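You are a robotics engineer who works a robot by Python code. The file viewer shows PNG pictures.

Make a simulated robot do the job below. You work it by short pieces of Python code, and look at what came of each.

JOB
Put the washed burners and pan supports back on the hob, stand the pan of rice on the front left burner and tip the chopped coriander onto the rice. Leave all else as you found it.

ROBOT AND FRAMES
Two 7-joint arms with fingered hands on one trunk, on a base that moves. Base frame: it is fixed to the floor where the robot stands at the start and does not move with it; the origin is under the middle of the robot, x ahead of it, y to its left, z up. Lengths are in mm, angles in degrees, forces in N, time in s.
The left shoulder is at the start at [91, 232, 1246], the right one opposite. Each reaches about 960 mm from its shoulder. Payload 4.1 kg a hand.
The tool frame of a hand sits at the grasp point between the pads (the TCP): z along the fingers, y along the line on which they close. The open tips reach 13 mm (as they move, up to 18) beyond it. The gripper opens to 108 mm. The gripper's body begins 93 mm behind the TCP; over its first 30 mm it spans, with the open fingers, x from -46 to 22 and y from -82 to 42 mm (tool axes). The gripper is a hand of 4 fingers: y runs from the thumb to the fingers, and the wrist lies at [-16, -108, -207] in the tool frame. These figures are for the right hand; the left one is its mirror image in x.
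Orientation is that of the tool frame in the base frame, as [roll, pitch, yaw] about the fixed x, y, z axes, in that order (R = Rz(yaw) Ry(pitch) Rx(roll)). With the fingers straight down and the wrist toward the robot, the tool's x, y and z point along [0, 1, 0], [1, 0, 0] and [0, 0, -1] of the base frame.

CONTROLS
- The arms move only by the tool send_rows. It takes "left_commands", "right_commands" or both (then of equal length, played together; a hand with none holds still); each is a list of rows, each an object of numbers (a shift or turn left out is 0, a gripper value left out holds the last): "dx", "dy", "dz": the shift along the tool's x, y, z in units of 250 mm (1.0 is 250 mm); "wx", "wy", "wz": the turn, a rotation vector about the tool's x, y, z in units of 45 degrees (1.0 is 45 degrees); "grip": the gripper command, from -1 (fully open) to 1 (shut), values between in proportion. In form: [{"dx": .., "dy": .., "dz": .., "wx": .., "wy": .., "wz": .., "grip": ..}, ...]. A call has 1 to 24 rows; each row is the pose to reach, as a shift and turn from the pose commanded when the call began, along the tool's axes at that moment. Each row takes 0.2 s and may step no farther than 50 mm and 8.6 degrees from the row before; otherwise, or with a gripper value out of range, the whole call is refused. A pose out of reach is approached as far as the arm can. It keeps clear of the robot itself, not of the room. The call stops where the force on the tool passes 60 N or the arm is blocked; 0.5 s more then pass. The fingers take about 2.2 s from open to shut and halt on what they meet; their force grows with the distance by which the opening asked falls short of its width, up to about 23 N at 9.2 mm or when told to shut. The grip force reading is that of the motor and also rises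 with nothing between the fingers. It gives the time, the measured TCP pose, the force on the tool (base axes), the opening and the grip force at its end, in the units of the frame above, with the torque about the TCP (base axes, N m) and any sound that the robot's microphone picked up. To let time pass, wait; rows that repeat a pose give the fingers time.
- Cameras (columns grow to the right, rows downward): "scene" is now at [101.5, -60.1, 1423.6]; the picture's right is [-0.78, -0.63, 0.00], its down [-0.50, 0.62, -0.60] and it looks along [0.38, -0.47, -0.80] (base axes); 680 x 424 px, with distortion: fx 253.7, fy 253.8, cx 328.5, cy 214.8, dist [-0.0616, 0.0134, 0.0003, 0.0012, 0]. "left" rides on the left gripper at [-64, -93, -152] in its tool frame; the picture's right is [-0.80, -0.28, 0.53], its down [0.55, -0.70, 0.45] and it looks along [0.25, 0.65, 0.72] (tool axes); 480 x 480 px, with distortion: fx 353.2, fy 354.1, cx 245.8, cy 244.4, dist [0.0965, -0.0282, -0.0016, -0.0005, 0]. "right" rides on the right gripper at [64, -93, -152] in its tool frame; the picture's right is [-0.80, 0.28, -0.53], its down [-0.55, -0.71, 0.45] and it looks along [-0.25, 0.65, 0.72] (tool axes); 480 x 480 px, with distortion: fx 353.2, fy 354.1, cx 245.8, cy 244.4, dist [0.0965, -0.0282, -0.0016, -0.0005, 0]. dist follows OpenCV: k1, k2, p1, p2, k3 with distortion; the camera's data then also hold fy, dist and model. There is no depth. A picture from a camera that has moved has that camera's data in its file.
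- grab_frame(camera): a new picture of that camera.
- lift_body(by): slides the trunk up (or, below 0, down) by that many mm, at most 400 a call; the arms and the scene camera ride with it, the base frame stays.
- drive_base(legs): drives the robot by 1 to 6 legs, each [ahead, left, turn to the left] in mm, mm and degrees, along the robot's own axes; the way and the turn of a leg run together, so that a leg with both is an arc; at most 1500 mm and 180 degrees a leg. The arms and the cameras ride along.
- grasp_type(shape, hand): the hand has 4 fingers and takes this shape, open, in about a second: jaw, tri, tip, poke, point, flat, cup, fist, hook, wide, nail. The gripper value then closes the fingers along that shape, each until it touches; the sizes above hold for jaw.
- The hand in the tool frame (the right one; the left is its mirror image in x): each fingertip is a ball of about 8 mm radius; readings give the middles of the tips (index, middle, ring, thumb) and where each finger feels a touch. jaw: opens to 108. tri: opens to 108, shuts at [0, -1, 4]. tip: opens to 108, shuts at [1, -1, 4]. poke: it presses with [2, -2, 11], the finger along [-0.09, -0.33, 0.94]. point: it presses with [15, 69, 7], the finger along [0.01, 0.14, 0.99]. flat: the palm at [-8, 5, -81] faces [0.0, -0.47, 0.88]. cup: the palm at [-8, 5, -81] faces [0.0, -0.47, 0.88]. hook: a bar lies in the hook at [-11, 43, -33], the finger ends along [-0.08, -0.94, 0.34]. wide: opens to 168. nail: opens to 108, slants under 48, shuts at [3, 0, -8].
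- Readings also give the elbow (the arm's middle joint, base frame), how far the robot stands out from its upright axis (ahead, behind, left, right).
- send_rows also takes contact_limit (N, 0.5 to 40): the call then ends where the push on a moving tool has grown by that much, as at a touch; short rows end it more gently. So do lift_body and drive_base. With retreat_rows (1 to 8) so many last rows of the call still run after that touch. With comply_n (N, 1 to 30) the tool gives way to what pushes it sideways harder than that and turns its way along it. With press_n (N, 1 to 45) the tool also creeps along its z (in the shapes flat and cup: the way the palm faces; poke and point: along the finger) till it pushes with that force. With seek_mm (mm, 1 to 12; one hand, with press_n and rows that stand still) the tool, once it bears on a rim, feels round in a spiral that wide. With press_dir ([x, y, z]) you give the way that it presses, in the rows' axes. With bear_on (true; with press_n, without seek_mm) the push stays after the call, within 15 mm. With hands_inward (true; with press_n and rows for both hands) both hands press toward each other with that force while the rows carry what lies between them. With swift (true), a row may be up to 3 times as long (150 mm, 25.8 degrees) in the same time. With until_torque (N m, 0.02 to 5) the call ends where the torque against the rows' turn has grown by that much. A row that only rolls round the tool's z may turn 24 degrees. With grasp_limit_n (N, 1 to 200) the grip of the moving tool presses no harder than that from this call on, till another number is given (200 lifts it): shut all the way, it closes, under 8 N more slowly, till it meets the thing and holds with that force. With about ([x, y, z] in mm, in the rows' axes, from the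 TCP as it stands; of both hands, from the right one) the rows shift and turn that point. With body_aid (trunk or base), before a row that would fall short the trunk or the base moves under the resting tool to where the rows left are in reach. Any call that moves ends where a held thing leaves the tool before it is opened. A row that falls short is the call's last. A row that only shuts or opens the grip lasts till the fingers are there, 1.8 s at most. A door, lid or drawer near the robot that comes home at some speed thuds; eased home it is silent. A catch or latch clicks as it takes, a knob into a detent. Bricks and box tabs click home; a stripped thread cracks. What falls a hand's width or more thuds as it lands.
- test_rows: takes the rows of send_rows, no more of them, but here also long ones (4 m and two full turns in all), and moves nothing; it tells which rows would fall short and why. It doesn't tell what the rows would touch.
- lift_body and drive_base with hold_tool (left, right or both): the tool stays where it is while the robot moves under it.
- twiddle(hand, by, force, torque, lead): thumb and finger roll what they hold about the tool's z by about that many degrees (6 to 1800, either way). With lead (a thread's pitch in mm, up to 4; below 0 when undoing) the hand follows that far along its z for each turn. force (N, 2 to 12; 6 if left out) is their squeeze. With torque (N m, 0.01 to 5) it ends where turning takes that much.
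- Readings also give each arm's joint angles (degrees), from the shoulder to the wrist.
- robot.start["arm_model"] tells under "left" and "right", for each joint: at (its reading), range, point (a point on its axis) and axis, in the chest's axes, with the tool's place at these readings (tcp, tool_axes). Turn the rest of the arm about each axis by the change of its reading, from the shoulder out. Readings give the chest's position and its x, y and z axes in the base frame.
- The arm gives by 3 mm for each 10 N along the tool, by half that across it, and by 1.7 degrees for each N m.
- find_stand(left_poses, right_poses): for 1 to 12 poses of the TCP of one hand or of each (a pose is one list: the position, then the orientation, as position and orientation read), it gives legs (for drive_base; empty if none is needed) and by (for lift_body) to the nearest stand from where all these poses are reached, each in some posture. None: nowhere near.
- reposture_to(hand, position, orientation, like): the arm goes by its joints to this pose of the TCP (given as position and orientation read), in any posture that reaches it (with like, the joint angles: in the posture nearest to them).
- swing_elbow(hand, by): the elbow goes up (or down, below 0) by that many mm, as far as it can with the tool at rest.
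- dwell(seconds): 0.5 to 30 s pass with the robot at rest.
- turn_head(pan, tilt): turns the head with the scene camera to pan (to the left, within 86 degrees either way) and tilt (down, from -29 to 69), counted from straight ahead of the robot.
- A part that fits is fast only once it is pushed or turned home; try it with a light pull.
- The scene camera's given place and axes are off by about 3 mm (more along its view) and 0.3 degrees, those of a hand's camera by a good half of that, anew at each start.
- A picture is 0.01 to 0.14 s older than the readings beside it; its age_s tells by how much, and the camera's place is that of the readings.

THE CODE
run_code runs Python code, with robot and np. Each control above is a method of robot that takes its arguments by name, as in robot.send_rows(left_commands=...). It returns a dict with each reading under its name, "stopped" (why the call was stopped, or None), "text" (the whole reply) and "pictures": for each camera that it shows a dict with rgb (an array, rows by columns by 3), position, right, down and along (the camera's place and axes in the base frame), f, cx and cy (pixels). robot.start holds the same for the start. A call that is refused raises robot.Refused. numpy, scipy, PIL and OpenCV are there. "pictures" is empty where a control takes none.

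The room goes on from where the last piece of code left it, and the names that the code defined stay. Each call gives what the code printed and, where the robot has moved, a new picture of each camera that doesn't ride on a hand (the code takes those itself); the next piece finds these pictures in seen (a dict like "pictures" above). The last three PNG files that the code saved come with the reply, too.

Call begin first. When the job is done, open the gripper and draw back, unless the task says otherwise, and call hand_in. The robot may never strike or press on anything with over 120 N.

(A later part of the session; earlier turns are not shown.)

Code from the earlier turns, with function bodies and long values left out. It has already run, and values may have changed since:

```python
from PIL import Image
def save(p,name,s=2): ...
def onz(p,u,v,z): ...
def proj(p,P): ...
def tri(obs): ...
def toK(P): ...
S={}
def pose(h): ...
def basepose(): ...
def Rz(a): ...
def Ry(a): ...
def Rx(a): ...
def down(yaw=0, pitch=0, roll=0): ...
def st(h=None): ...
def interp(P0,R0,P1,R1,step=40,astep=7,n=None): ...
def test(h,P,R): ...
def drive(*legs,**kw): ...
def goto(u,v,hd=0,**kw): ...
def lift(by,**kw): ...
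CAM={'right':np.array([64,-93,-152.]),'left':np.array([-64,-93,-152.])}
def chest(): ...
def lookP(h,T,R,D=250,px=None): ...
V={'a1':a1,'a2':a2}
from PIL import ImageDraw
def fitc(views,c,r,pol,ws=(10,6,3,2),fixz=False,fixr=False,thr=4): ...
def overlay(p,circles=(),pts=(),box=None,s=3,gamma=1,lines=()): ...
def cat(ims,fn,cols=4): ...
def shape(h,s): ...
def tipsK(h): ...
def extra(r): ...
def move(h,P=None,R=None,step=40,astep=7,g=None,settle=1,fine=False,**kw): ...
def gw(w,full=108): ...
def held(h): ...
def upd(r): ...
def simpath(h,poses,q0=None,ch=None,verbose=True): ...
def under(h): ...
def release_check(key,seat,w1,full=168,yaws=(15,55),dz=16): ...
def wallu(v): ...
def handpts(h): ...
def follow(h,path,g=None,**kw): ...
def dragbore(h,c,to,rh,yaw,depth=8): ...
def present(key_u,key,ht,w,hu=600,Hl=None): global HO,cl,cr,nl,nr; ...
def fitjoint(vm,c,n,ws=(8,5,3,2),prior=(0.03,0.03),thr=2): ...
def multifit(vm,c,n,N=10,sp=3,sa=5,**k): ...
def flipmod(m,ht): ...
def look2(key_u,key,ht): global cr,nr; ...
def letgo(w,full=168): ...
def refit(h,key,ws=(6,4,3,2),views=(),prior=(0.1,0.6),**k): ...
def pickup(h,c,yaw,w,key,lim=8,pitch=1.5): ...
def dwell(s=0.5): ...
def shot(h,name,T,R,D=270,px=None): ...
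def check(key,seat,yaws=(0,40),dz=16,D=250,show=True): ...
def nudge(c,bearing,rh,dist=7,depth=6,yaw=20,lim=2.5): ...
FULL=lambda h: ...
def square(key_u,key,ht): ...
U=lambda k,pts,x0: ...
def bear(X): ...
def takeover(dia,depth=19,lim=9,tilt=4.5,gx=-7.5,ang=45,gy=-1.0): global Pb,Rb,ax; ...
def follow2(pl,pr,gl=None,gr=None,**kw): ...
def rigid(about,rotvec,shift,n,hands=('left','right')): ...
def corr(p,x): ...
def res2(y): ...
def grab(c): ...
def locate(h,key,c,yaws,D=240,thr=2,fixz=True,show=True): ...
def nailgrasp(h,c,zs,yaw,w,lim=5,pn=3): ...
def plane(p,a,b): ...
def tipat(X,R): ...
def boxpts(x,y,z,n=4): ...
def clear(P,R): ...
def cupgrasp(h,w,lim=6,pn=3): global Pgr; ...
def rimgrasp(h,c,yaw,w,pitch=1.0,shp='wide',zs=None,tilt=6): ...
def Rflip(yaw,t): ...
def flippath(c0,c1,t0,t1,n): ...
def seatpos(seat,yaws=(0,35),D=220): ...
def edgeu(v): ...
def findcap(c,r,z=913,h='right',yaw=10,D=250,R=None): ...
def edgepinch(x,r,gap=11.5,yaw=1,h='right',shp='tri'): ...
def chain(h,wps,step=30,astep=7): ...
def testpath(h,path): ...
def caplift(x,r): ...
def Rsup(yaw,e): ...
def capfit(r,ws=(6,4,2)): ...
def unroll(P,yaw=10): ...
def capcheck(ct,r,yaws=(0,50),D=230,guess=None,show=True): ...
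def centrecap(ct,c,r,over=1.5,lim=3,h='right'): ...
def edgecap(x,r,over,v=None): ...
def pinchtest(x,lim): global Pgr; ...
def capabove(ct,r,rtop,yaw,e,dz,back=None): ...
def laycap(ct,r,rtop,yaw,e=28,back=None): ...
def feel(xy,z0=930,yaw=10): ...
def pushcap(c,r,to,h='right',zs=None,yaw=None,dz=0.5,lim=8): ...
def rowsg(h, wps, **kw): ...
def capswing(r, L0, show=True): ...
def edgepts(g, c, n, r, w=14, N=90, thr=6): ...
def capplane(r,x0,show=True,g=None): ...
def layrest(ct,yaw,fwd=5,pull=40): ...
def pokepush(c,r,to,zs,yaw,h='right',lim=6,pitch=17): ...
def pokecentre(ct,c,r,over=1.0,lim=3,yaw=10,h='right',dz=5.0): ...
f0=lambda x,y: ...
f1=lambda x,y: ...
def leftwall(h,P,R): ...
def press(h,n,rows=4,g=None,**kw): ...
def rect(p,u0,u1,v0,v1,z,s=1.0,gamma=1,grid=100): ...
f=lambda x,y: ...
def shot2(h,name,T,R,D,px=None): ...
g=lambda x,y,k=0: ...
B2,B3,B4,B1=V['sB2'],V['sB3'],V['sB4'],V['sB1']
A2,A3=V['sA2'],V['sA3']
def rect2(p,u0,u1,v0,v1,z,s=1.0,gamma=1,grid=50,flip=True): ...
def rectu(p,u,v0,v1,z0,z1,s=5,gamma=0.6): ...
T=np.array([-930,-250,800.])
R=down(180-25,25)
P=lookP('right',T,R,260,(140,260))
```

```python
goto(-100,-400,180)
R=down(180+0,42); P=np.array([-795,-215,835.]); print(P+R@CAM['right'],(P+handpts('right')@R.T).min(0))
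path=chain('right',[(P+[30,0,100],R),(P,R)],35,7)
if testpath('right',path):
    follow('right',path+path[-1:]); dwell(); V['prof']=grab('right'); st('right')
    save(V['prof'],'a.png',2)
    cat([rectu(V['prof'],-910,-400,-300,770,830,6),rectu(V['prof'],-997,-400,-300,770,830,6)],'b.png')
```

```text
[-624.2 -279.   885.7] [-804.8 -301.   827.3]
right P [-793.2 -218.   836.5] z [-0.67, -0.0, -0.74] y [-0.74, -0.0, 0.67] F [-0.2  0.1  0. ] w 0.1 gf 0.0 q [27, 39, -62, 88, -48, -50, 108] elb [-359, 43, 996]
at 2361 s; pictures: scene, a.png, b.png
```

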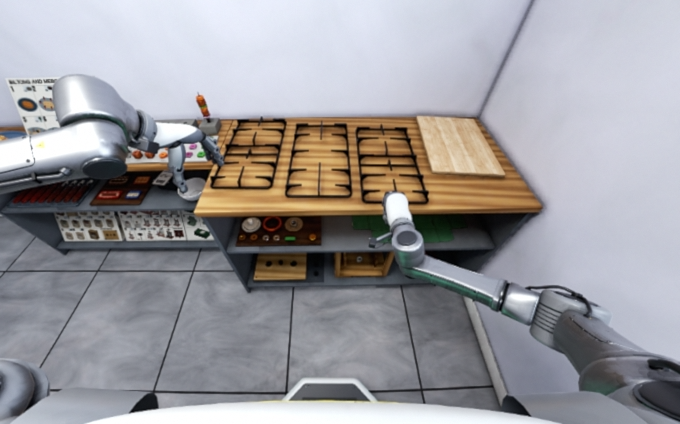

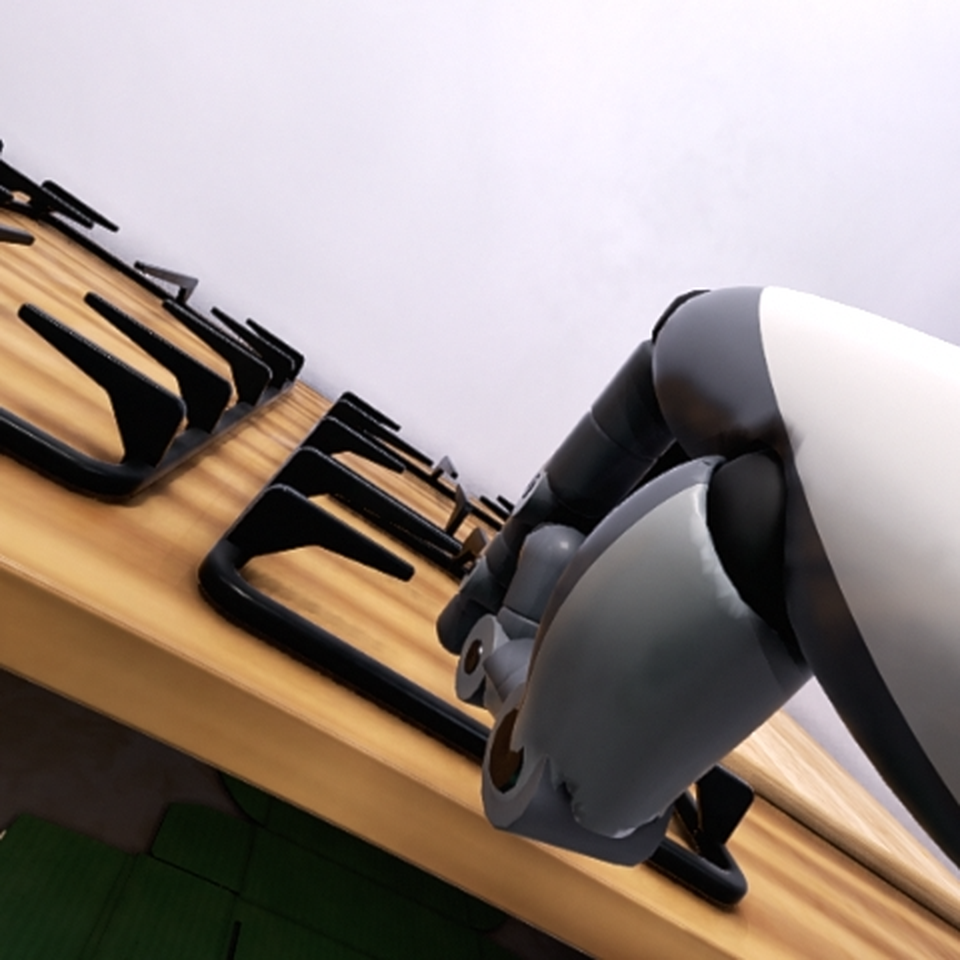

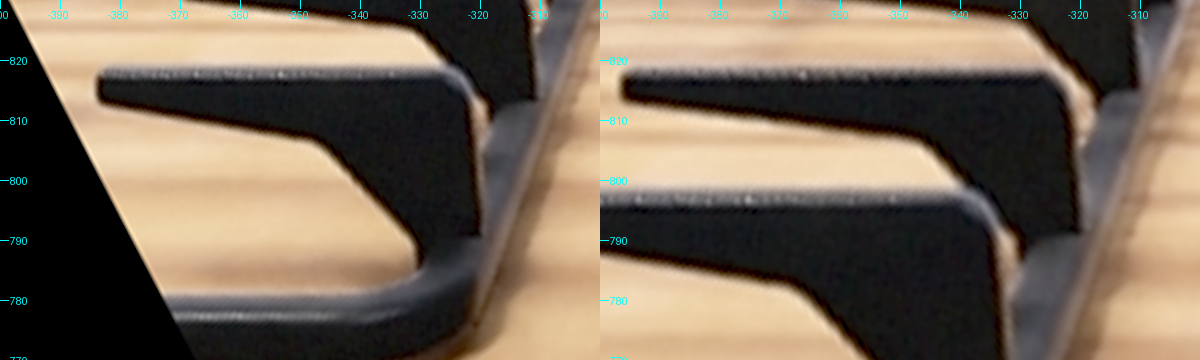

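```python
from scipy.optimize import minimize
from scipy.ndimage import gaussian_filter,map_coordinates
def gridmodel(kind):
    hw=122 if kind=='B' else 119; segs=[]
    xs=[(-211,60),(-123.5,49),(0,49),(123.5,49),(211,60)] if kind=='B' else [(-211,60),(-124.5,26),(0,60),(124.5,26),(211,60)]
    for x,t in xs:
        for s in(-1,1): segs.append(([x,s*(t+3),-2.7],[x,s*(hw-20),-6]))
    for s in(-1,1):
        segs.append(([s*(88 if kind=='B' else 152),0,-2.7],[s*222,0,-6]))
        if kind!='B':
            segs.append(([s*97,0,-2.7],[s*52,0,-6])); segs.append(([s*31,-105,-33],[s*31,105,-33]))
        segs.append(([-220,s*(hw-5),-33],[220,s*(hw-5),-33])); segs.append(([s*240,-hw+25,-33],[s*240,hw-25,-33]))
    return np.array(segs,float)
GM={'B':gridmodel('B'),'A':gridmodel('A')}
def gpts(kind,step=6):
    return np.vstack([np.linspace(a,b,max(2,int(np.linalg.norm(b-a)/step))) for a,b in GM[kind]])
def gR(x): return Rz(x[3])@Ry(x[4])@Rx(x[5])
def glines(kind,x): return [x[:3]+s@gR(x).T for s in GM[kind]]
def camof(p):
    if p['rgb'].shape[1]>500: return 'scene'
    return p.get('cam')
def gfit(kind,views,x0,free=(0,1,3),sig=(5,2.5,1.2),mask=None):
    # views: list of (picture,camname); x=[u,v,ztop,yaw,pitch,roll]
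    X=gpts(kind); x=np.array(x0,float); free=list(free); sc=np.array([1,1,1,.3,.3,.3])[free]
    for sg in sig:
        Gs=[];ok=[]
        for p,cam in views:
            a=p['rgb'].astype(float).max(2); dk=1/(1+np.exp((a-62)/10))
            Gs.append(gaussian_filter(dk,sg*(0.45 if cam=='scene' else 1.3)))
            W=x[:3]+X@gR(x).T; uv=proj(p,W); dd=W-p['position']; m=(uv[:,0]>6)&(uv[:,0]<a.shape[1]-6)&(uv[:,1]>6)&(uv[:,1]<a.shape[0]-6)&((dd@p['along'])/np.linalg.norm(dd,axis=1)>0.5)
            if cam=='right': m&=~((uv[:,0]>190)&(uv[:,1]>125)&(uv[:,0]+0.9*uv[:,1]>425))
            if cam=='left': m&=~((uv[:,0]<310)&(uv[:,1]>130)&(490-uv[:,0]+0.9*uv[:,1]>425))
            if mask is not None: m&=mask(W)
            ok.append(m)
        def cost(y):
            z=x.copy(); z[free]+=y*sc; W=z[:3]+X@gR(z).T; c=0
            for (p,cam),G,m in zip(views,Gs,ok):
                if m.any(): uv=proj(p,W[m]); c-=map_coordinates(G,[uv[:,1],uv[:,0]],order=1).sum()
            return c
        s=minimize(cost,np.zeros(len(free)),method='Powell',options=dict(xtol=0.03,ftol=1e-4,direc=np.eye(len(free))*1.5),bounds=[(-4*sg,4*sg)]*len(free)); x[free]+=s.x*sc
    n=sum(m.sum() for m in ok); print('   gfit',np.round(x,1).tolist(),'score',round(-s.fun/max(n,1),2),'n',n); return x
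xB=gfit('B',[(V['sB2'],'right'),(V['sB3'],'right'),(V['sB4'],'left')],[-1121,-442.5,818,180,0,0],free=(0,1,2,3))
xA=gfit('A',[(V['sA2'],'left'),(V['sA3'],'left'),(V['sA1'],'left')],[-1168.5,-750,818,180,0,0],free=(0,1,2,3))
xC=gfit('A',[(V['sC1'],'right'),(V['sB3'],'right'),(V['tab3'],'scene')],[-1089,-158.5,818,180,0,0],free=(0,1,2,3))
cat([overlay(V['sB2'],s=1.3,lines=glines('B',xB)),overlay(V['sA3'],s=1.3,lines=glines('A',xA)),overlay(V['sC1'],s=1.3,lines=glines('A',xC))],'a.png')
```

```text
   gfit [-1121.5, -442.4, 820.6, 180.0, 0.0, 0.0] score 0.85 n 546
   gfit [-1166.6, -749.1, 821.4, 179.5, 0.0, 0.0] score 0.82 n 797
   gfit [-1090.3, -157.0, 825.8, 179.3, 0.0, 0.0] score 0.67 n 737
at 2361 s; pictures: a.png
```

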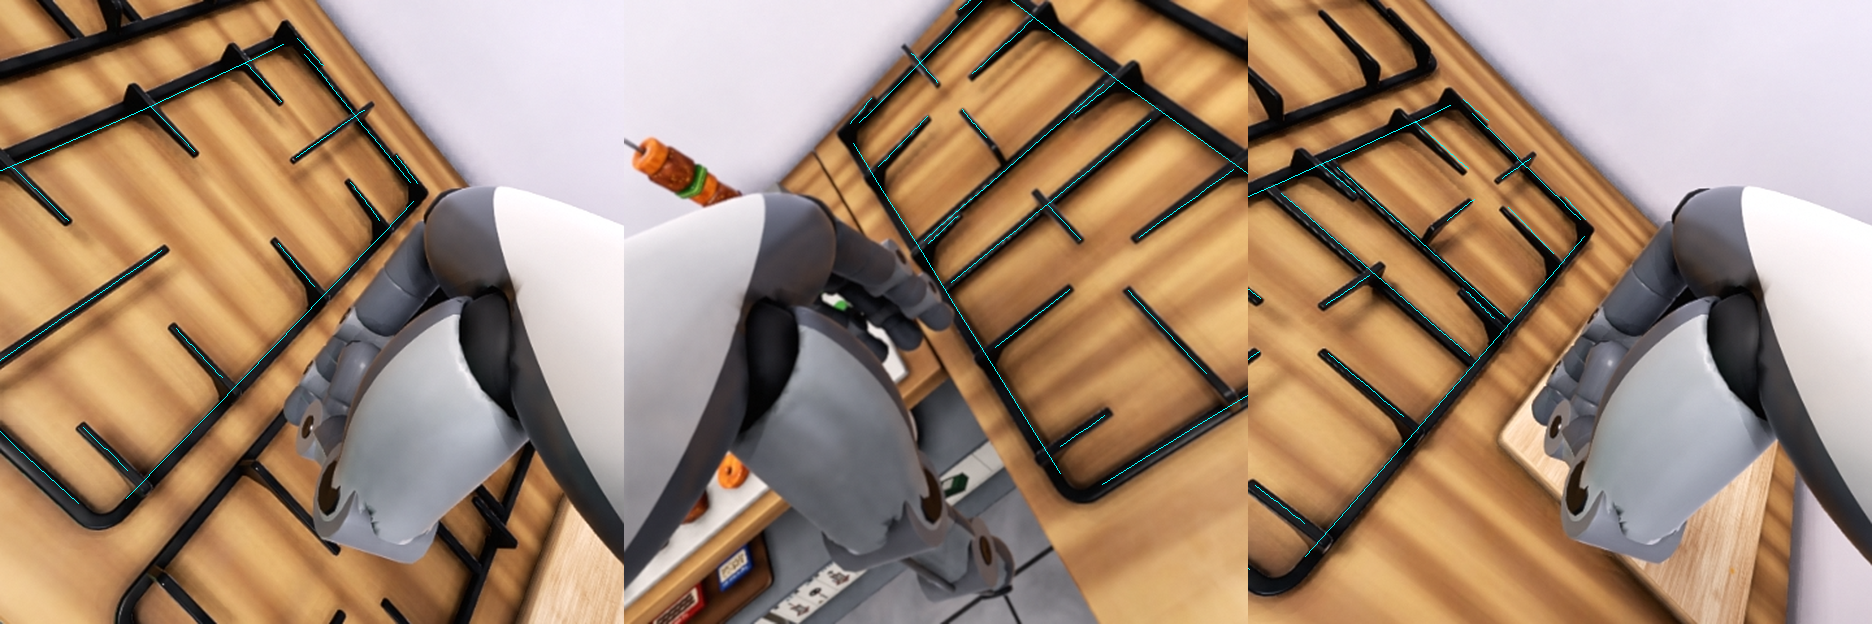

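```python
move('right',[-720,-170,1000],down(180,10)); move('right',[-680,-150,1050],down(180+10,0))
for h in ('left','right'): shape(h,'tri')
r=upd(robot.send_rows(left_commands=[dict(grip=gw(30))]*3,right_commands=[dict(grip=gw(30))]*3,grasp_limit_n=200))
xB=gfit('B',[(V['sB2'],'right'),(V['sB3'],'right'),(V['sB4'],'left')],[-1121,-442.5,818,180,0,0])
def gposes(kind,x,dz=0,far='left',yy=72,roll=8):
    X=123.5 if kind=='B' else 124.5; out={}; Rg=gR(x)
    for h,s in (('left',1),('right',-1)):
        loc=np.array([X if h==far else -X,s*yy,-8-9.5+dz])   # ball centres
        R=Rg@down(0,0,-s*roll); out[h]=(x[:3]+Rg@loc-R@np.array([0,0,3.8]),R)
    return out
goto(-413,-442,180); st()
G=gposes('B',xB); Gh=gposes('B',xB,60)
for h in ('left','right'):
    simpath(h,[Gh[h],G[h]]); print(testpath(h,chain(h,[Gh[h],G[h]])))
```

```text
gfit [-1122.8, -442.6, 818.0, 180.0, 0.0, 0.0] score 0.83 n 551
left P [-974.2 -738.4 1090.3] z [-0.0, -0.0, -1.0] y [-0.91, 0.41, 0.0] F [ 0.1 -0.  -0.5] w 29.4 gf 0.2 q [52, 86, -51, 134, 66, -57, 44] elb [-637, -1039, 1293]
right P [-996.2 -193.1 1051.4] z [-0.0, -0.0, -1.0] y [-0.99, -0.17, 0.0] F [ 0.2 -0.3  0.8] w 31.0 gf 0.1 q [51, 73, -54, 134, 49, -72, 65] elb [-690, 121, 1234]
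base [-409.5 -447.1 -179.8] chest z 1261.9 out [650.0, 289.0, 667.0, 634.0] t 2372.4
   left min margin 15 bad 0 [62, 21, -66, 57, 40, -50, 61] elb [-846, -733, 1112]
   left min margin 39 bad 0 [60, 16, -68, 46, 39, -42, 59] elb [-838, -701, 1089]
True
   right min margin 12 bad 0 [43, 41, -70, 116, 17, -76, 87] elb [-753, -15, 1058]
   right min margin 36 bad 0 [39, 38, -71, 108, 12, -69, 87] elb [-734, -25, 1030]
True
at 2372 s; pictures: scene
```

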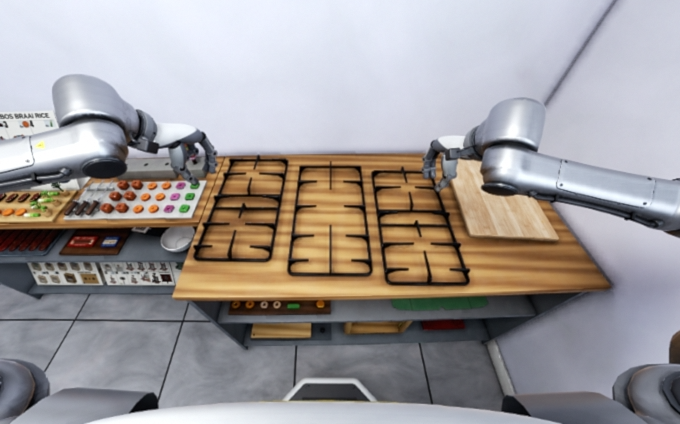

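```python
def move2(Gt,step=30,astep=7,settle=1,fine=False,**kw):
    n=max(len(interp(*pose(h),*Gt[h],step,astep)) for h in ('left','right'))
    pl,pr=[interp(*pose(h),*Gt[h],n=n) for h in ('left','right')]
    r=follow2(pl+pl[-1:]*settle,pr+pr[-1:]*settle,**kw)
    e=[np.linalg.norm(pose(h)[0]-Gt[h][0]) for h in ('left','right')]
    if fine and not r['stopped'] and 0.8<max(e)<12: r=follow2([Gt['left']]*2,[Gt['right']]*2,**kw); e=[np.linalg.norm(pose(h)[0]-Gt[h][0]) for h in ('left','right')]
    if max(e)>4 and not r['stopped']: print('   off by',np.round(e,1))
    return r
def hoverfit(kind,x,dz=50,**kw):
    move2(gposes(kind,x,dz,**kw),fine=True); dwell(0.6); gl,gr=grab('left'),grab('right')
    xl=gfit(kind,[(gl,'left')],x); xr=gfit(kind,[(gr,'right')],x); xb=gfit(kind,[(gl,'left'),(gr,'right')],x)
    cat([overlay(gl,s=1.4,lines=glines(kind,xb),gamma=0.7),overlay(gr,s=1.4,lines=glines(kind,xb),gamma=0.7)],'a.png'); return xl,xr,xb
xl,xr,xB=hoverfit('B',xB); st()
```

```text
gfit [-1122.1, -445.0, 818.0, 179.9, 0.0, 0.0] score 0.98 n 53
   gfit [-1123.8, -444.8, 818.0, 180.0, 0.0, 0.0] score 0.91 n 151
   gfit [-1123.4, -444.8, 818.0, 180.0, 0.0, 0.0] score 0.92 n 204
left P [-1246.4  -515.8   855.7] z [-0.0, 0.14, -0.99] y [-1.0, 0.0, 0.0] F [0.  0.7 0. ] w 29.4 gf 0.0 q [61, 21, -64, 58, 38, -50, 60] elb [-845, -733, 1105]
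right P [-998.1 -369.4  854.4] z [-0.0, -0.14, -0.99] y [-1.0, 0.0, -0.0] F [-0.7  0.4  0.4] w 31.0 gf 0.0 q [41, 39, -68, 115, 15, -76, 86] elb [-743, -16, 1043]
base [-409.4 -447.  -179.8] chest z 1261.4 out [899.0, 289.0, 365.0, 499.0] t 2377.2
at 2377 s; pictures: scene, a.png
```

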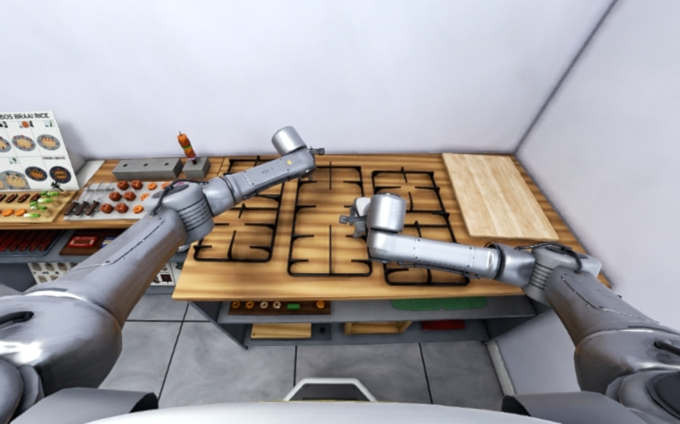

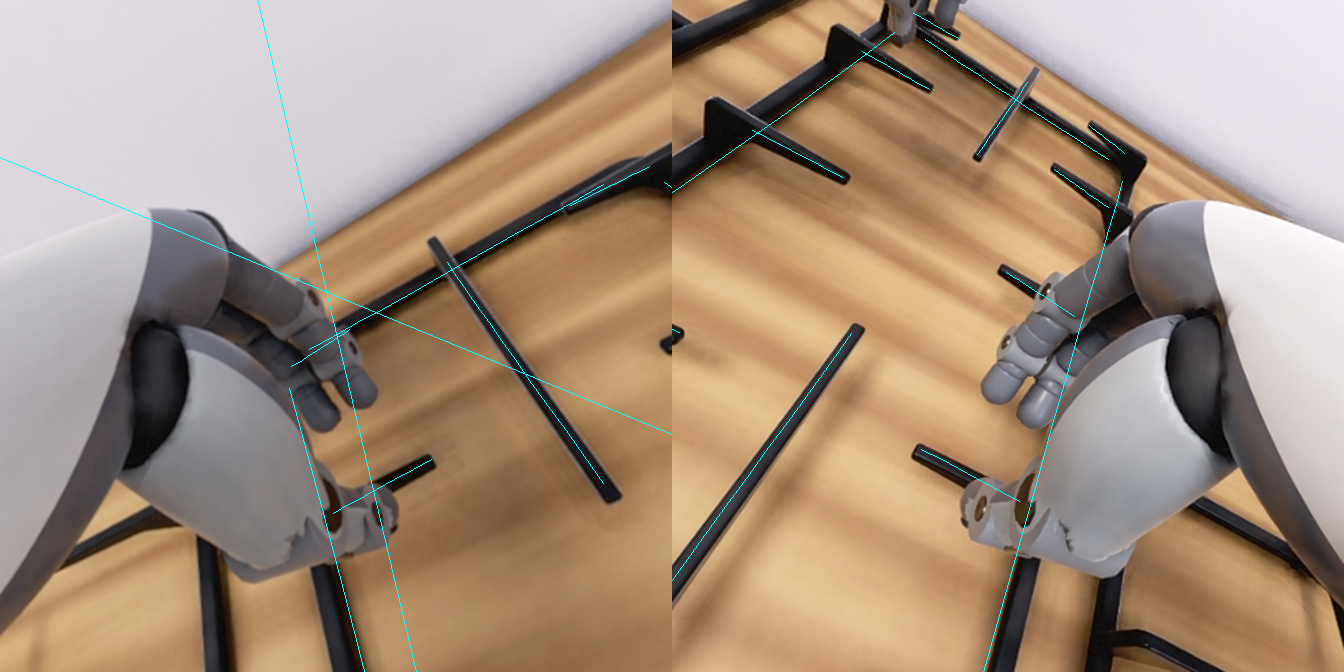

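```python
def both(): held('left'); held('right')
def grip2(g,n=1,**kw):
    r=upd(robot.send_rows(left_commands=[dict(grip=float(g))]*n,right_commands=[dict(grip=float(g))]*n,**kw)); extra(r); return r
def shift2(d,step=5,settle=1,**kw):
    return move2({h:(pose(h)[0]+np.array(d,float),pose(h)[1]) for h in ('left','right')},step=step,settle=settle,**kw)
def mf2(t=1.5):
    dwell(t); print('mean F',toK(S['left_mean force']),toK(S['right_mean force']),'w',S['left_grip_width'],S['right_grip_width'],S['left_touch'],S['right_touch'])
move2(gposes('B',xB,25),step=12,fine=True)
r=move2(gposes('B',xB,-1),step=5,contact_limit=3); both()
if not r['stopped']:
    grip2(1,2,grasp_limit_n=200); grip2(1,3); both(); print(S['left_fingertips'],S['right_fingertips'])
    G0={h:pose(h) for h in ('left','right')}
    shift2([0,0,18],step=3); both(); mf2(); mf2()
    gl,gr=grab('left'),grab('right')
    x=gfit('B',[(gl,'left'),(gr,'right')],xB+[0,0,16,0,0,0],free=(0,1,2,3,4,5))
    cat([overlay(gl,s=1.4,gamma=0.7),overlay(gr,s=1.4,lines=glines('B',x),gamma=0.7)],'a.png')
```

```text
left w 29.4 gf 0.1 F [ 0.6  0.2 -0.3] tipsZ [799.9 797.1 858.  799.7] touch None
right w 31.0 gf 0.0 F [1.  0.3 0.1] tipsZ [800.6 798.3 858.4 798.8] touch None
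left w 0.0 gf 23.8 F [-0.2 -2.  -1.4] tipsZ [797.4 797.5 867.3 798.6] touch [[-11.1, 3.5, -7.5], None, None, [-1.3, -1.7, -5.1]]
right w 0.0 gf 22.7 F [ 3.9  0.9 -0.1] tipsZ [798.5 798.4 867.3 799. ] touch [None, [-7.0, -0.1, -3.7], None, [1.7, -2.2, -1.5]]
[[-11.4, 4.9, 4.2], [9.5, -1.8, 1.3], [27.0, -3.5, -71.5], [-1.5, -2.7, 1.7]] [[7.7, 4.1, 3.8], [-10.1, -2.6, 1.2], [-27.6, -4.1, -71.0], [2.3, -3.9, 2.5]]
left w 0.0 gf 23.0 F [  1.8   0.5 -10.9] tipsZ [814.5 815.8 886.  817.1] touch [[-7.8, 4.1, -4.2], None, None, [-1.0, -1.1, -3.9]]
right w 0.0 gf 23.2 F [ -2.4  -0.6 -12.7] tipsZ [819.3 818.4 887.9 819.4] touch [[14.4, 3.4, -8.0], None, None, [0.5, -3.1, -6.8]]
mean F [  1.4   0.6 -11.6] [ -1.6  -0.7 -12.1] w 0.0 0.0 [[-7.0, 3.5, -3.8], [9.8, 3.2, -6.4], None, [-2.1, -1.0, -5.2]] [[5.9, 2.6, -2.8], [-7.2, 1.1, -3.3], None, [1.0, -2.4, -2.9]]
mean F [  2.    1.1 -11.9] [ -1.9  -1.1 -12. ] w 0.0 0.0 [[-6.9, 2.3, -3.9], [9.9, 3.7, -6.5], None, [-2.4, -1.3, -4.4]] [[6.6, 2.6, -3.4], [-6.5, 1.5, -2.8], None, [1.2, -1.9, -2.8]]
   gfit [-1124.7, -442.5, 836.9, 180.3, -0.2, 1.3] score 0.85 n 171
at 2390 s; pictures: scene, a.png
```

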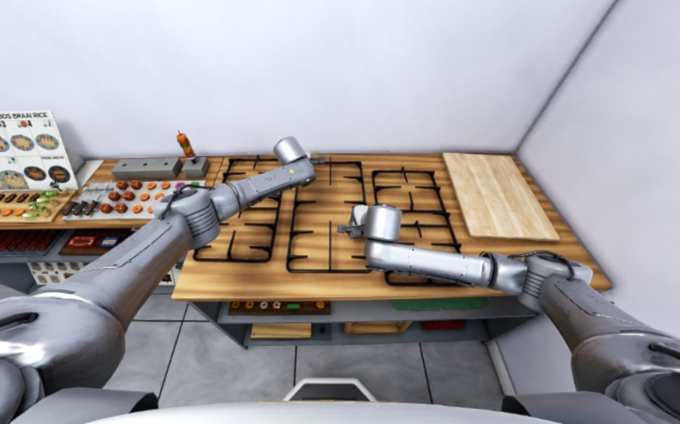

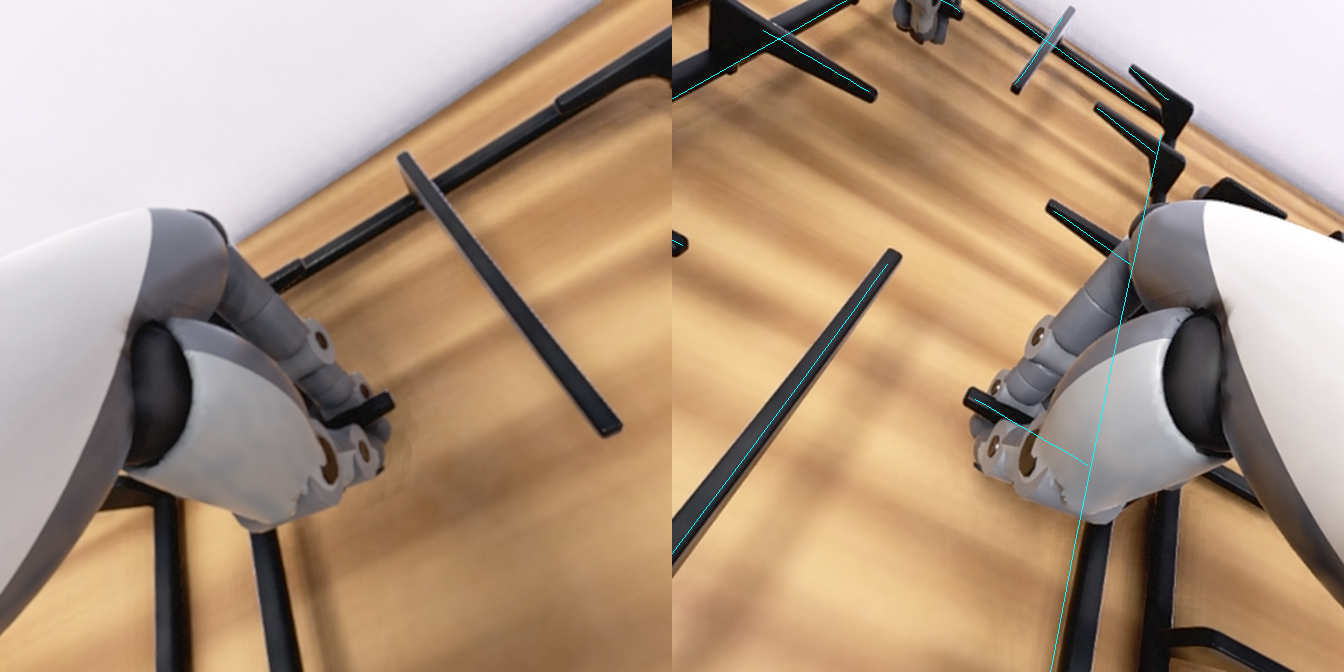

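```python
def tips2(): print([np.array(S[h+'_fingertips'])[[0,1,3]].round(1).tolist() for h in ('left','right')])
tips2()
for i in range(3):
    dwell(5); tips2()
shift2([0,0,8],step=8,settle=0); shift2([0,0,-8],step=8); shift2([12,0,0],step=12,settle=0); shift2([-12,0,0],step=12); tips2(); mf2()
gl,gr=grab('left'),grab('right')
x=gfit('B',[(gl,'left'),(gr,'right')],x,free=(0,1,2,3,4,5))
```

```text
[[[-7.5, 4.6, 5.1], [10.4, -1.9, 2.0], [-1.5, -2.7, 1.7]], [[7.2, 5.0, 4.6], [-10.2, -3.4, 1.8], [2.3, -3.9, 2.5]]]
[[[-9.0, 4.4, 4.6], [11.7, -3.9, 0.9], [-1.5, -2.7, 1.7]], [[8.5, 3.9, 5.3], [-9.5, -3.3, 2.3], [2.3, -3.9, 2.5]]]
[[[-9.0, 4.4, 4.6], [10.7, -2.9, 1.3], [-1.5, -2.7, 1.7]], [[8.5, 3.9, 5.3], [-9.5, -3.3, 2.3], [2.3, -3.9, 2.5]]]
[[[-10.3, 3.6, 4.9], [9.3, -3.5, 1.9], [-2.5, -3.2, 0.7]], [[10.5, 3.8, 4.8], [-9.9, -3.7, 1.5], [2.3, -3.9, 2.5]]]
[[[-10.3, 3.6, 4.9], [10.6, -4.5, 0.7], [-2.0, -2.5, 0.5]], [[9.1, 2.9, 5.2], [-9.9, -3.7, 1.5], [2.3, -3.9, 2.5]]]
mean F [ -0.9  -0.5 -11.6] [  0.8   0.2 -12.2] w 0.0 0.0 [[-8.2, 3.6, -3.8], [10.4, 2.9, -6.4], None, [-3.4, -1.2, -5.7]] [[8.1, 1.7, -4.8], [-7.5, 0.9, -4.8], None, [2.2, -1.6, -4.2]]
   gfit [-1122.2, -442.0, 839.0, 180.5, 0.3, 2.3] score 0.86 n 168
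at 2411 s; pictures: scene
```

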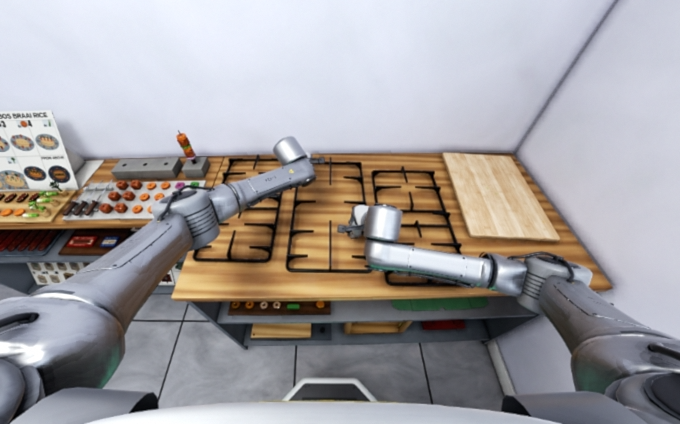

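```python
def ghold(kind,x):
    # store support pose relative to mid of both TCPs and base heading
    global GH
    m=(pose('left')[0]+pose('right')[0])/2; hd=basepose()[2]
    GH=(kind,Rz(-hd)@(x[:3]-m),np.r_[(x[3]-hd+180)%360-180,x[4],x[5]])
def gnow():
    m=(pose('left')[0]+pose('right')[0])/2; hd=basepose()[2]
    return np.r_[m+Rz(hd)@GH[1],GH[2][0]+hd,GH[2][1:]]
def okhold():
    F=[toK(S[h+'_contact_force'])[2] for h in ('left','right')]; w=[S[h+'_grip_width'] for h in ('left','right')]
    print('   Fz',np.round(F,1),'w',w,'base',np.round(basepose(),1)); return max(F)<-7 and max(w)<5
ghold('B',x); print(GH)
def carry(vt):
    r=shift2([20,0,90],step=15)
    if r['stopped'] or not okhold(): return False
    r=lift(1372-chest()[0][2])
    if r['stopped'] or not okhold(): return False
    for f_ in (lambda:goto(-230,basepose()[1],180),lambda:goto(-230,-750,180),lambda:drive([0,0,90]),lambda:drive([0,0,(0-basepose()[2]+180)%360-180]),lambda:goto(-230,vt,0)):
        r=f_()
        if (r is not None and r['stopped']) or not okhold(): return False
    return True
print(carry(-1303)); st(); print(gnow())
```

```text
('B', array([-0.3, -3.4, 17.4]), array([0.3, 0.3, 2.3]))
   Fz [-11.2 -12.4] w [0.0, 0.0] base [-409.5 -447.1 -179.8]
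   Fz [-12.  -11.6] w [0.0, 0.0] base [-409.4 -447.  -179.8]
   Fz [-11.3 -12.5] w [0.0, 0.0] base [-232.7 -444.8 -180. ]
   Fz [-10.8 -11.3] w [0.0, 0.0] base [-229.  -747.8 -180. ]
   Fz [-11.  -11.9] w [0.0, 0.0] base [-228.8 -747.6  -89.8]
   Fz [-11.8 -12.7] w [0.0, 0.0] base [-228.7 -749.7   -0.8]
   Fz [-11.1 -11.6] w [0.0, 0.0] base [ -226.6 -1298.4    -0.2]
True
left P [  583.7 -1229.5  1021.4] z [-0.01, -0.13, -0.99] y [1.0, -0.0, -0.01] F [  0.9  -0.1 -11.1] w 0.0 gf 23.2 q [62, 28, -63, 73, 38, -60, 65] elb [203, -975, 1235]
right P [  337.2 -1373.4  1020.2] z [0.0, 0.14, -0.99] y [1.0, -0.01, 0.0] F [ -0.3   0.9 -11.6] w 0.0 gf 22.6 q [43, 41, -66, 125, 19, -85, 87] elb [111, -1736, 1171]
base [ -226.6 -1298.4    -0.2] chest z 1371.2 out [861.0, 289.0, 407.0, 505.0] t 2434.0
[  460.1 -1304.9  1038.2     0.2     0.3     2.3]
at 2434 s; pictures: scene
```

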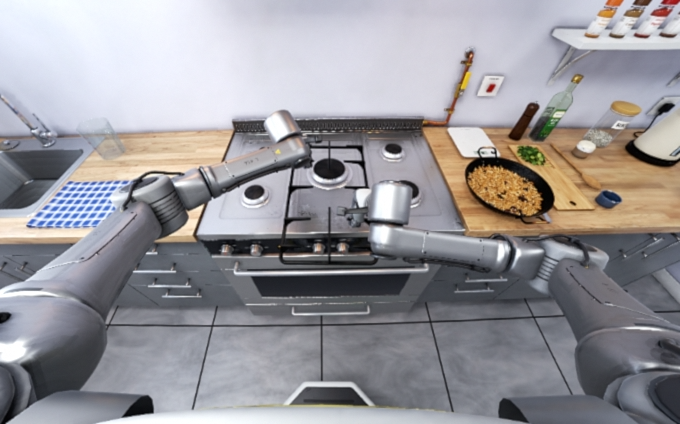

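```python
goto(-5,-1303,1.2); okhold(); x=gnow(); print(x)
def gmove(xt,step=10,astep=1.5,settle=1,x=None,**kw):
    x=gnow() if x is None else x
    Q=gR(xt)@gR(x).T; Gt={h:(xt[:3]+Q@(pose(h)[0]-x[:3]),Q@pose(h)[1]) for h in ('left','right')}
    r=move2(Gt,step=step,astep=astep,settle=settle,**kw)
    m=(pose('left')[0]+pose('right')[0])/2; mt=(Gt['left'][0]+Gt['right'][0])/2
    ghold(GH[0],np.r_[xt[:3]+m-mt,xt[3:]]); return r
xt=np.array([688,-1303.3,934+45,1.2,x[4],x[5]]); gmove(xt,step=15); dwell(0.8)
def glook(extra_c=(),free=(0,1,2,3,4,5)):
    gl,gr,sc=grab('left'),grab('right'),grab('scene'); V['gl'],V['gr'],V['gs']=gl,gr,sc
    x=gfit(GH[0],[(gl,'left'),(gr,'right')],gnow(),free=free,sig=(3,2,1.2))
    cat([overlay(gl,s=1.3,gamma=0.7,circles=extra_c),overlay(gr,s=1.3,lines=glines(GH[0],x),gamma=0.7,circles=extra_c),overlay(sc,box=(228,100,436,308),s=3,lines=glines(GH[0],x),circles=extra_c)],'a.png'); return x
CAPS={'C':(688.9,-1303.0,920.5,64),'FR':(571,-1585.3,920.5,48.5),'BR':(821,-1579.3,919.5,37.5),'FL':(557.2,-1029.2,920,37.5),'BL':(808.5,-1023,918.5,25.3)}
x=glook(list(CAPS.values())); print(gnow())
```

```text
Fz [-11.9 -11.5] w [0.0, 0.0] base [   -7.  -1309.4     1.1]
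[  682.3 -1293.8  1038.6     1.5     0.3     2.3]
   gfit [686.1, -1303.2, 980.8, 1.5, -0.7, 2.1] score 0.87 n 166
[  686.3 -1304.2   978.3     1.2     0.3     2.3]
at 2440 s; pictures: scene, a.png
```

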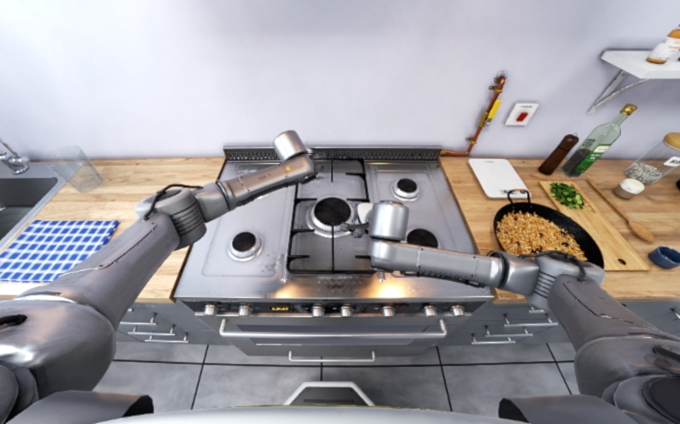

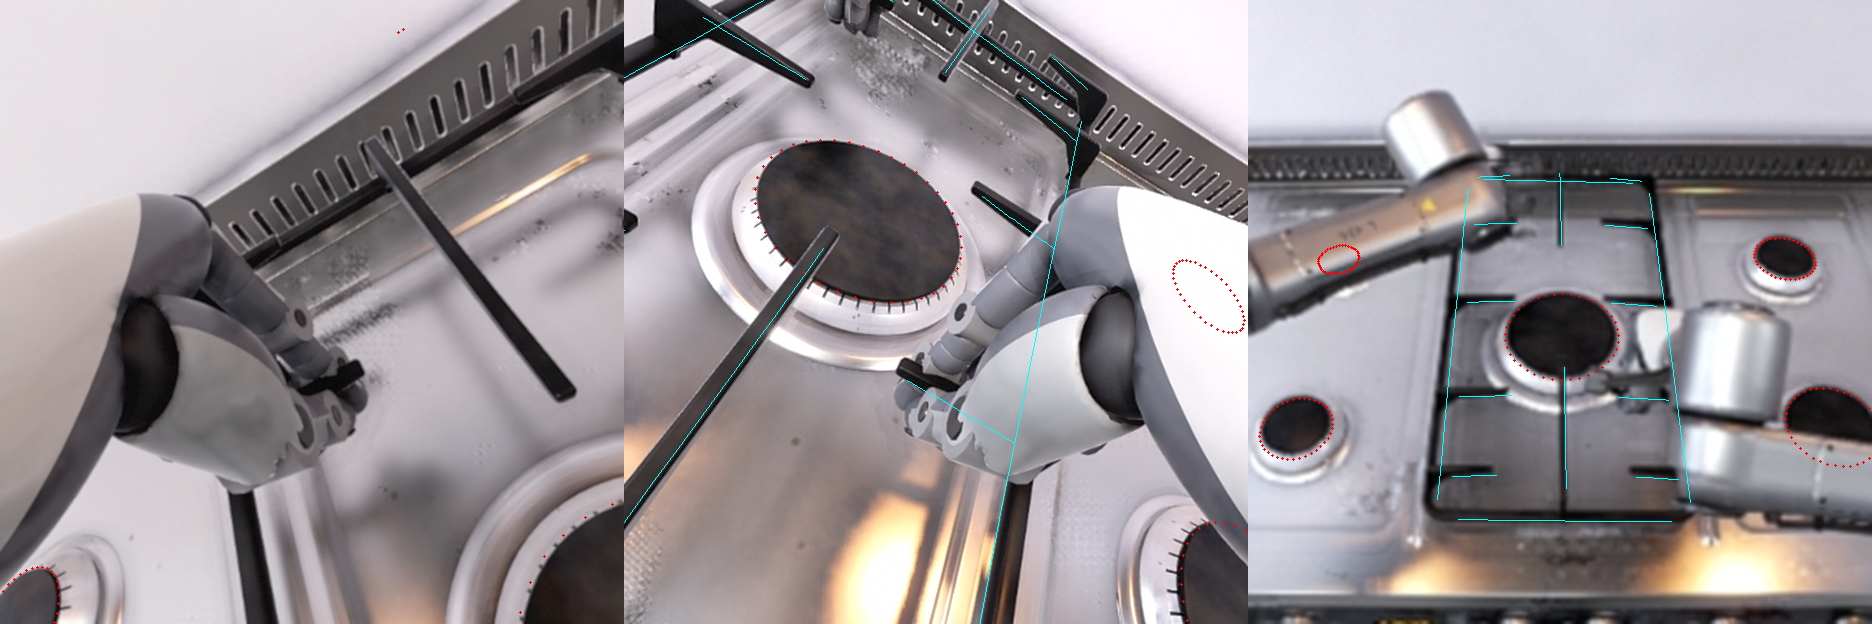

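```python
gl,gr,sc=V['gl'],V['gr'],V['gs']
xc,e,n_=fitc([gr],CAPS['C'][:3],64,1,(6,3,2),fixz=True,thr=4); print('wok cap',xc,e,n_)
x3=gfit('B',[(gl,'left'),(gr,'right'),(sc,'scene')],x,free=(0,1,2,3,4,5),sig=(3,2,1.2),mask=lambda W:np.linalg.norm(W[:,:2]-[688,-1303],axis=1)>110)
print([tipsK(h)[[0,1,3]].mean(0) for h in ('left','right')])
print('prong tips',onz(gl,362/1.3,369/1.3,x[2]-2),onz(gr,(899-624)/1.3,365/1.3,x[2]-3), 'long',onz(gl,566/1.3,394/1.3,x[2]-1),onz(gr,(832-624)/1.3,233/1.3,x[2]-1),onz(gl,372/1.3,143/1.3,x[2]))
print('vent',[onz(gl,px/1.3,py/1.3,896) for px,py in ((330,300),(560,165),(400,285),(500,120))])
```

```text
wok cap [  688.7 -1303.    920.5    63.4] 0.33 80
   gfit [690.5, -1301.9, 981.5, 0.7, -0.3, 1.6] score 0.62 n 447
[array([  808.1, -1226.2,   959.3]), array([  562.6, -1374.9,   958. ])]
prong tips [  810.3 -1249.4   978.8] [  566.  -1352.9   977.8] long [  771.6 -1301.1   979.8] [  604.9 -1305.3   979.8] [  924.  -1297.6   980.8]
vent [array([  921.9, -1233.8,   896. ]), array([  927.8, -1392.8,   896. ]), array([  904.8, -1278.2,   896. ]), array([  991.4, -1389.8,   896. ])]
at 2440 s; pictures: none, as the robot has not moved
```

```python
ghold('B',np.array([688.2,-1302.2,980.5,1.35,0,0]))
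gmove(np.array([688.5,-1303.0,934+12,1.2,0,0]),step=8,contact_limit=5); both()
def setdown(maxd=24):
    z0=pose('left')[0][2]
    for i in range(8):
        left=maxd-(z0-pose('left')[0][2])
        if left<0.5: break
        r=shift2([0,0,-min(left,14 if i==0 else 2.0)],step=1.5,contact_limit=5); dwell(0.5)
        F=[toK(S[h+'_mean force']) for h in ('left','right')]; print('   z',gnow()[2].round(1),F)
        if max(F[0][2],F[1][2])>0 or F[0][2]+F[1][2]>-5: break
setdown()
x=glook(list(CAPS.values()))
```

```text
left w 0.0 gf 22.6 F [  0.9  -1.3 -11.8] tipsZ [923.9 925.1 994.9 927.4] touch [[-11.1, 4.9, -12.4], [5.4, 5.8, -9.9], None, [-0.9, -1.1, -3.3]]
right w 0.0 gf 23.7 F [ -0.6  -0.4 -12.1] tipsZ [923.9 924.  993.2 926.1] touch [[10.2, 5.1, -12.9], [-6.9, 0.8, -5.2], None, [2.3, -1.4, -2.9]]
   STOPPED: stopped in row 8 (right hand): the force on the tool changed by as much as was asked; the commanded pose now l
   z 940.2 [array([ -0.9,  -0.1, -11.3]), array([  0.2,   0.3, -10.4])]
   STOPPED: stopped in row 3 (left hand): the force on the tool changed by as much as was asked; the commanded pose now li
   z 940.2 [array([  0.5,  -0.7, -10.6]), array([-0.9,  0. , -9.8])]
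   STOPPED: stopped in row 3 (right hand): the force on the tool changed by as much as was asked; the commanded pose now l
   z 939.8 [array([ -1.9,  -0.8, -10.8]), array([  1.4,   0.4, -10.2])]
   z 939.8 [array([ 0.4, -0. , -7.3]), array([ 0.9,  0.9, -6.2])]
   STOPPED: stopped in row 3 (right hand): the force on the tool changed by as much as was asked; the commanded pose now l
   z 939.0 [array([-1.4, -1.2, -8.1]), array([ 0. ,  1.1, -9.2])]
   STOPPED: stopped in row 3 (right hand): the force on the tool changed by as much as was asked; the commanded pose now l
   z 939.4 [array([ -1.2,  -0.9, -10.6]), array([ 1.1,  0.8, -9.7])]
   z 939.6 [array([ 1.3, -0.9, -7. ]), array([ 0.5,  0.5, -6.4])]
   STOPPED: stopped in row 3 (left hand): the force on the tool changed by as much as was asked; the commanded pose now li
   z 939.7 [array([-0.8, -0.4, -7.8]), array([-0.9,  1.1, -8.5])]
   gfit [686.1, -1302.9, 940.4, 1.4, -0.7, 1.4] score 0.91 n 167
at 2457 s; pictures: scene, a.png
```

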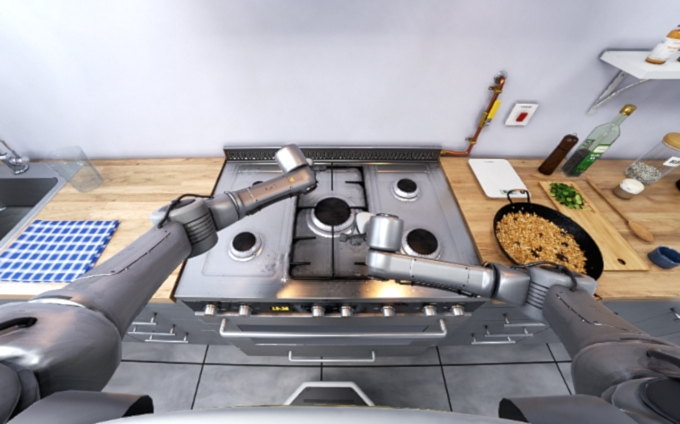

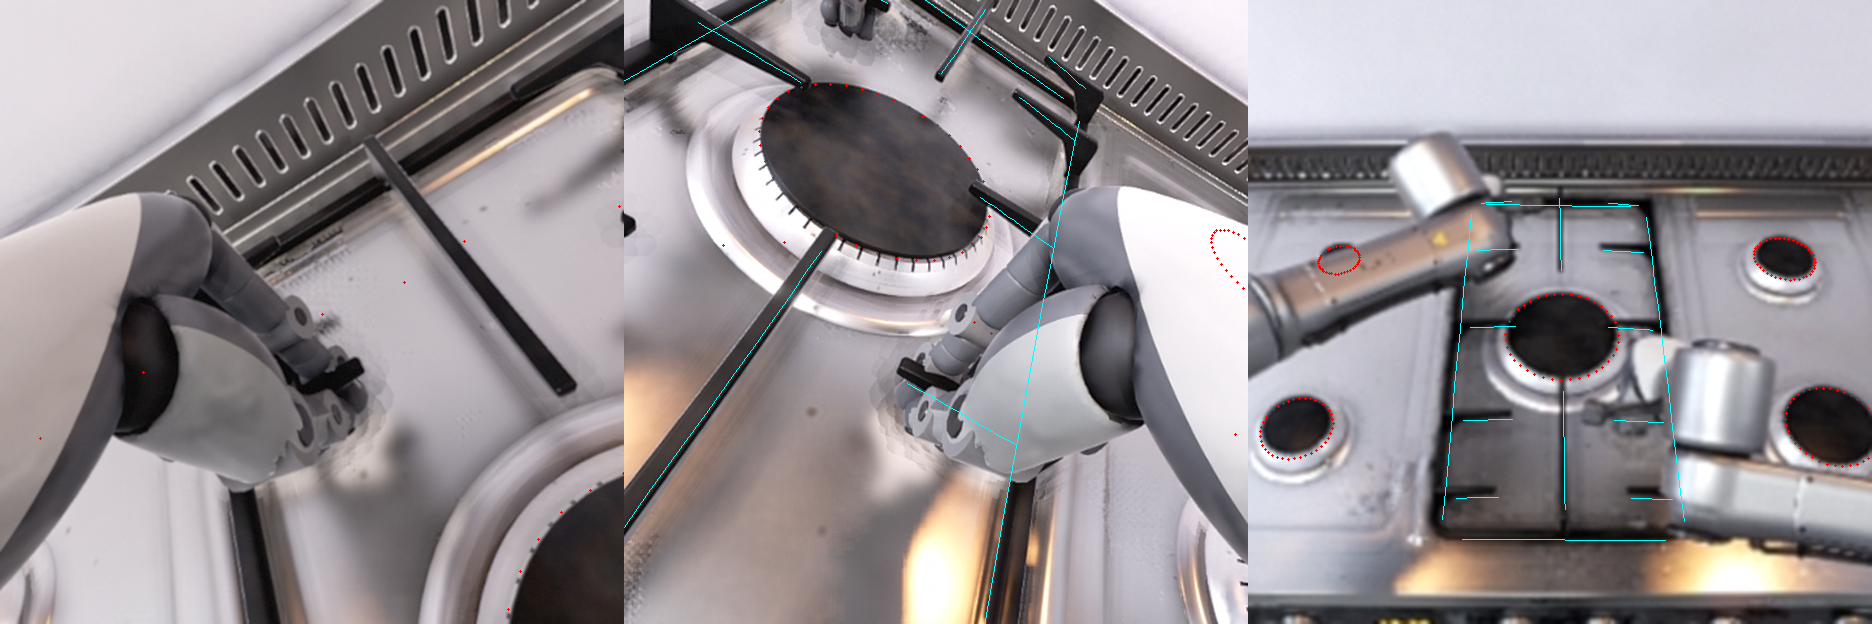

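```python
def unload():
    for i in range(5):
        shift2([0,0,-1.5],step=1.5); dwell(0.5)
        F=[toK(S[h+'_mean force']) for h in ('left','right')]; print('   z',gnow()[2].round(1),F)
        if F[0][2]+F[1][2]>-5: return True
    return False
def letgo():
    rows=[dict(grip=gw(w)) for w in (3,7,11,15,20,26,30,30)]
    r=upd(robot.send_rows(left_commands=rows,right_commands=rows)); extra(r); both()
    if not (S['left_touch'] or S['right_touch']):
        shift2([0,0,30],step=6,contact_limit=4); shift2([0,0,45],step=20); return True
if unload() and letgo():
    dwell(0.6); gl,gr,sc=grab('left'),grab('right'),grab('scene')
    x=gfit('B',[(gl,'left'),(gr,'right')],[688,-1303,938,1.2,0,0],free=(0,1,2,3,4,5),sig=(3,2,1.2),mask=lambda W:np.linalg.norm(W[:,:2]-[688,-1303],axis=1)>110)
    cat([overlay(gl,s=1.4,gamma=0.7),overlay(gr,s=1.4,gamma=0.7)],'a.png')
```

```text
z 938.6 [array([-1.3, -1.1, -7. ]), array([ 2. , -0.5, -6.3])]
   z 938.0 [array([-1.7, -1.5, -2.9]), array([ 3. , -0.5, -3.2])]
   z 937.7 [array([-0.5, -1.3,  0.6]), array([ 2.3,  0.9, -1.1])]
left w 28.4 gf 0.1 F [-0.1  0.4  0.5] tipsZ [916.2 912.7 974.7 915.9] touch None
right w 27.2 gf 0.1 F [-0.4  0.4 -0.8] tipsZ [917.  914.4 975.4 916.1] touch None
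   off by [6.4 6.5]
   gfit [688.8, -1302.6, 939.8, 1.6, -0.3, 1.3] score 0.93 n 184
at 2470 s; pictures: scene, a.png
```

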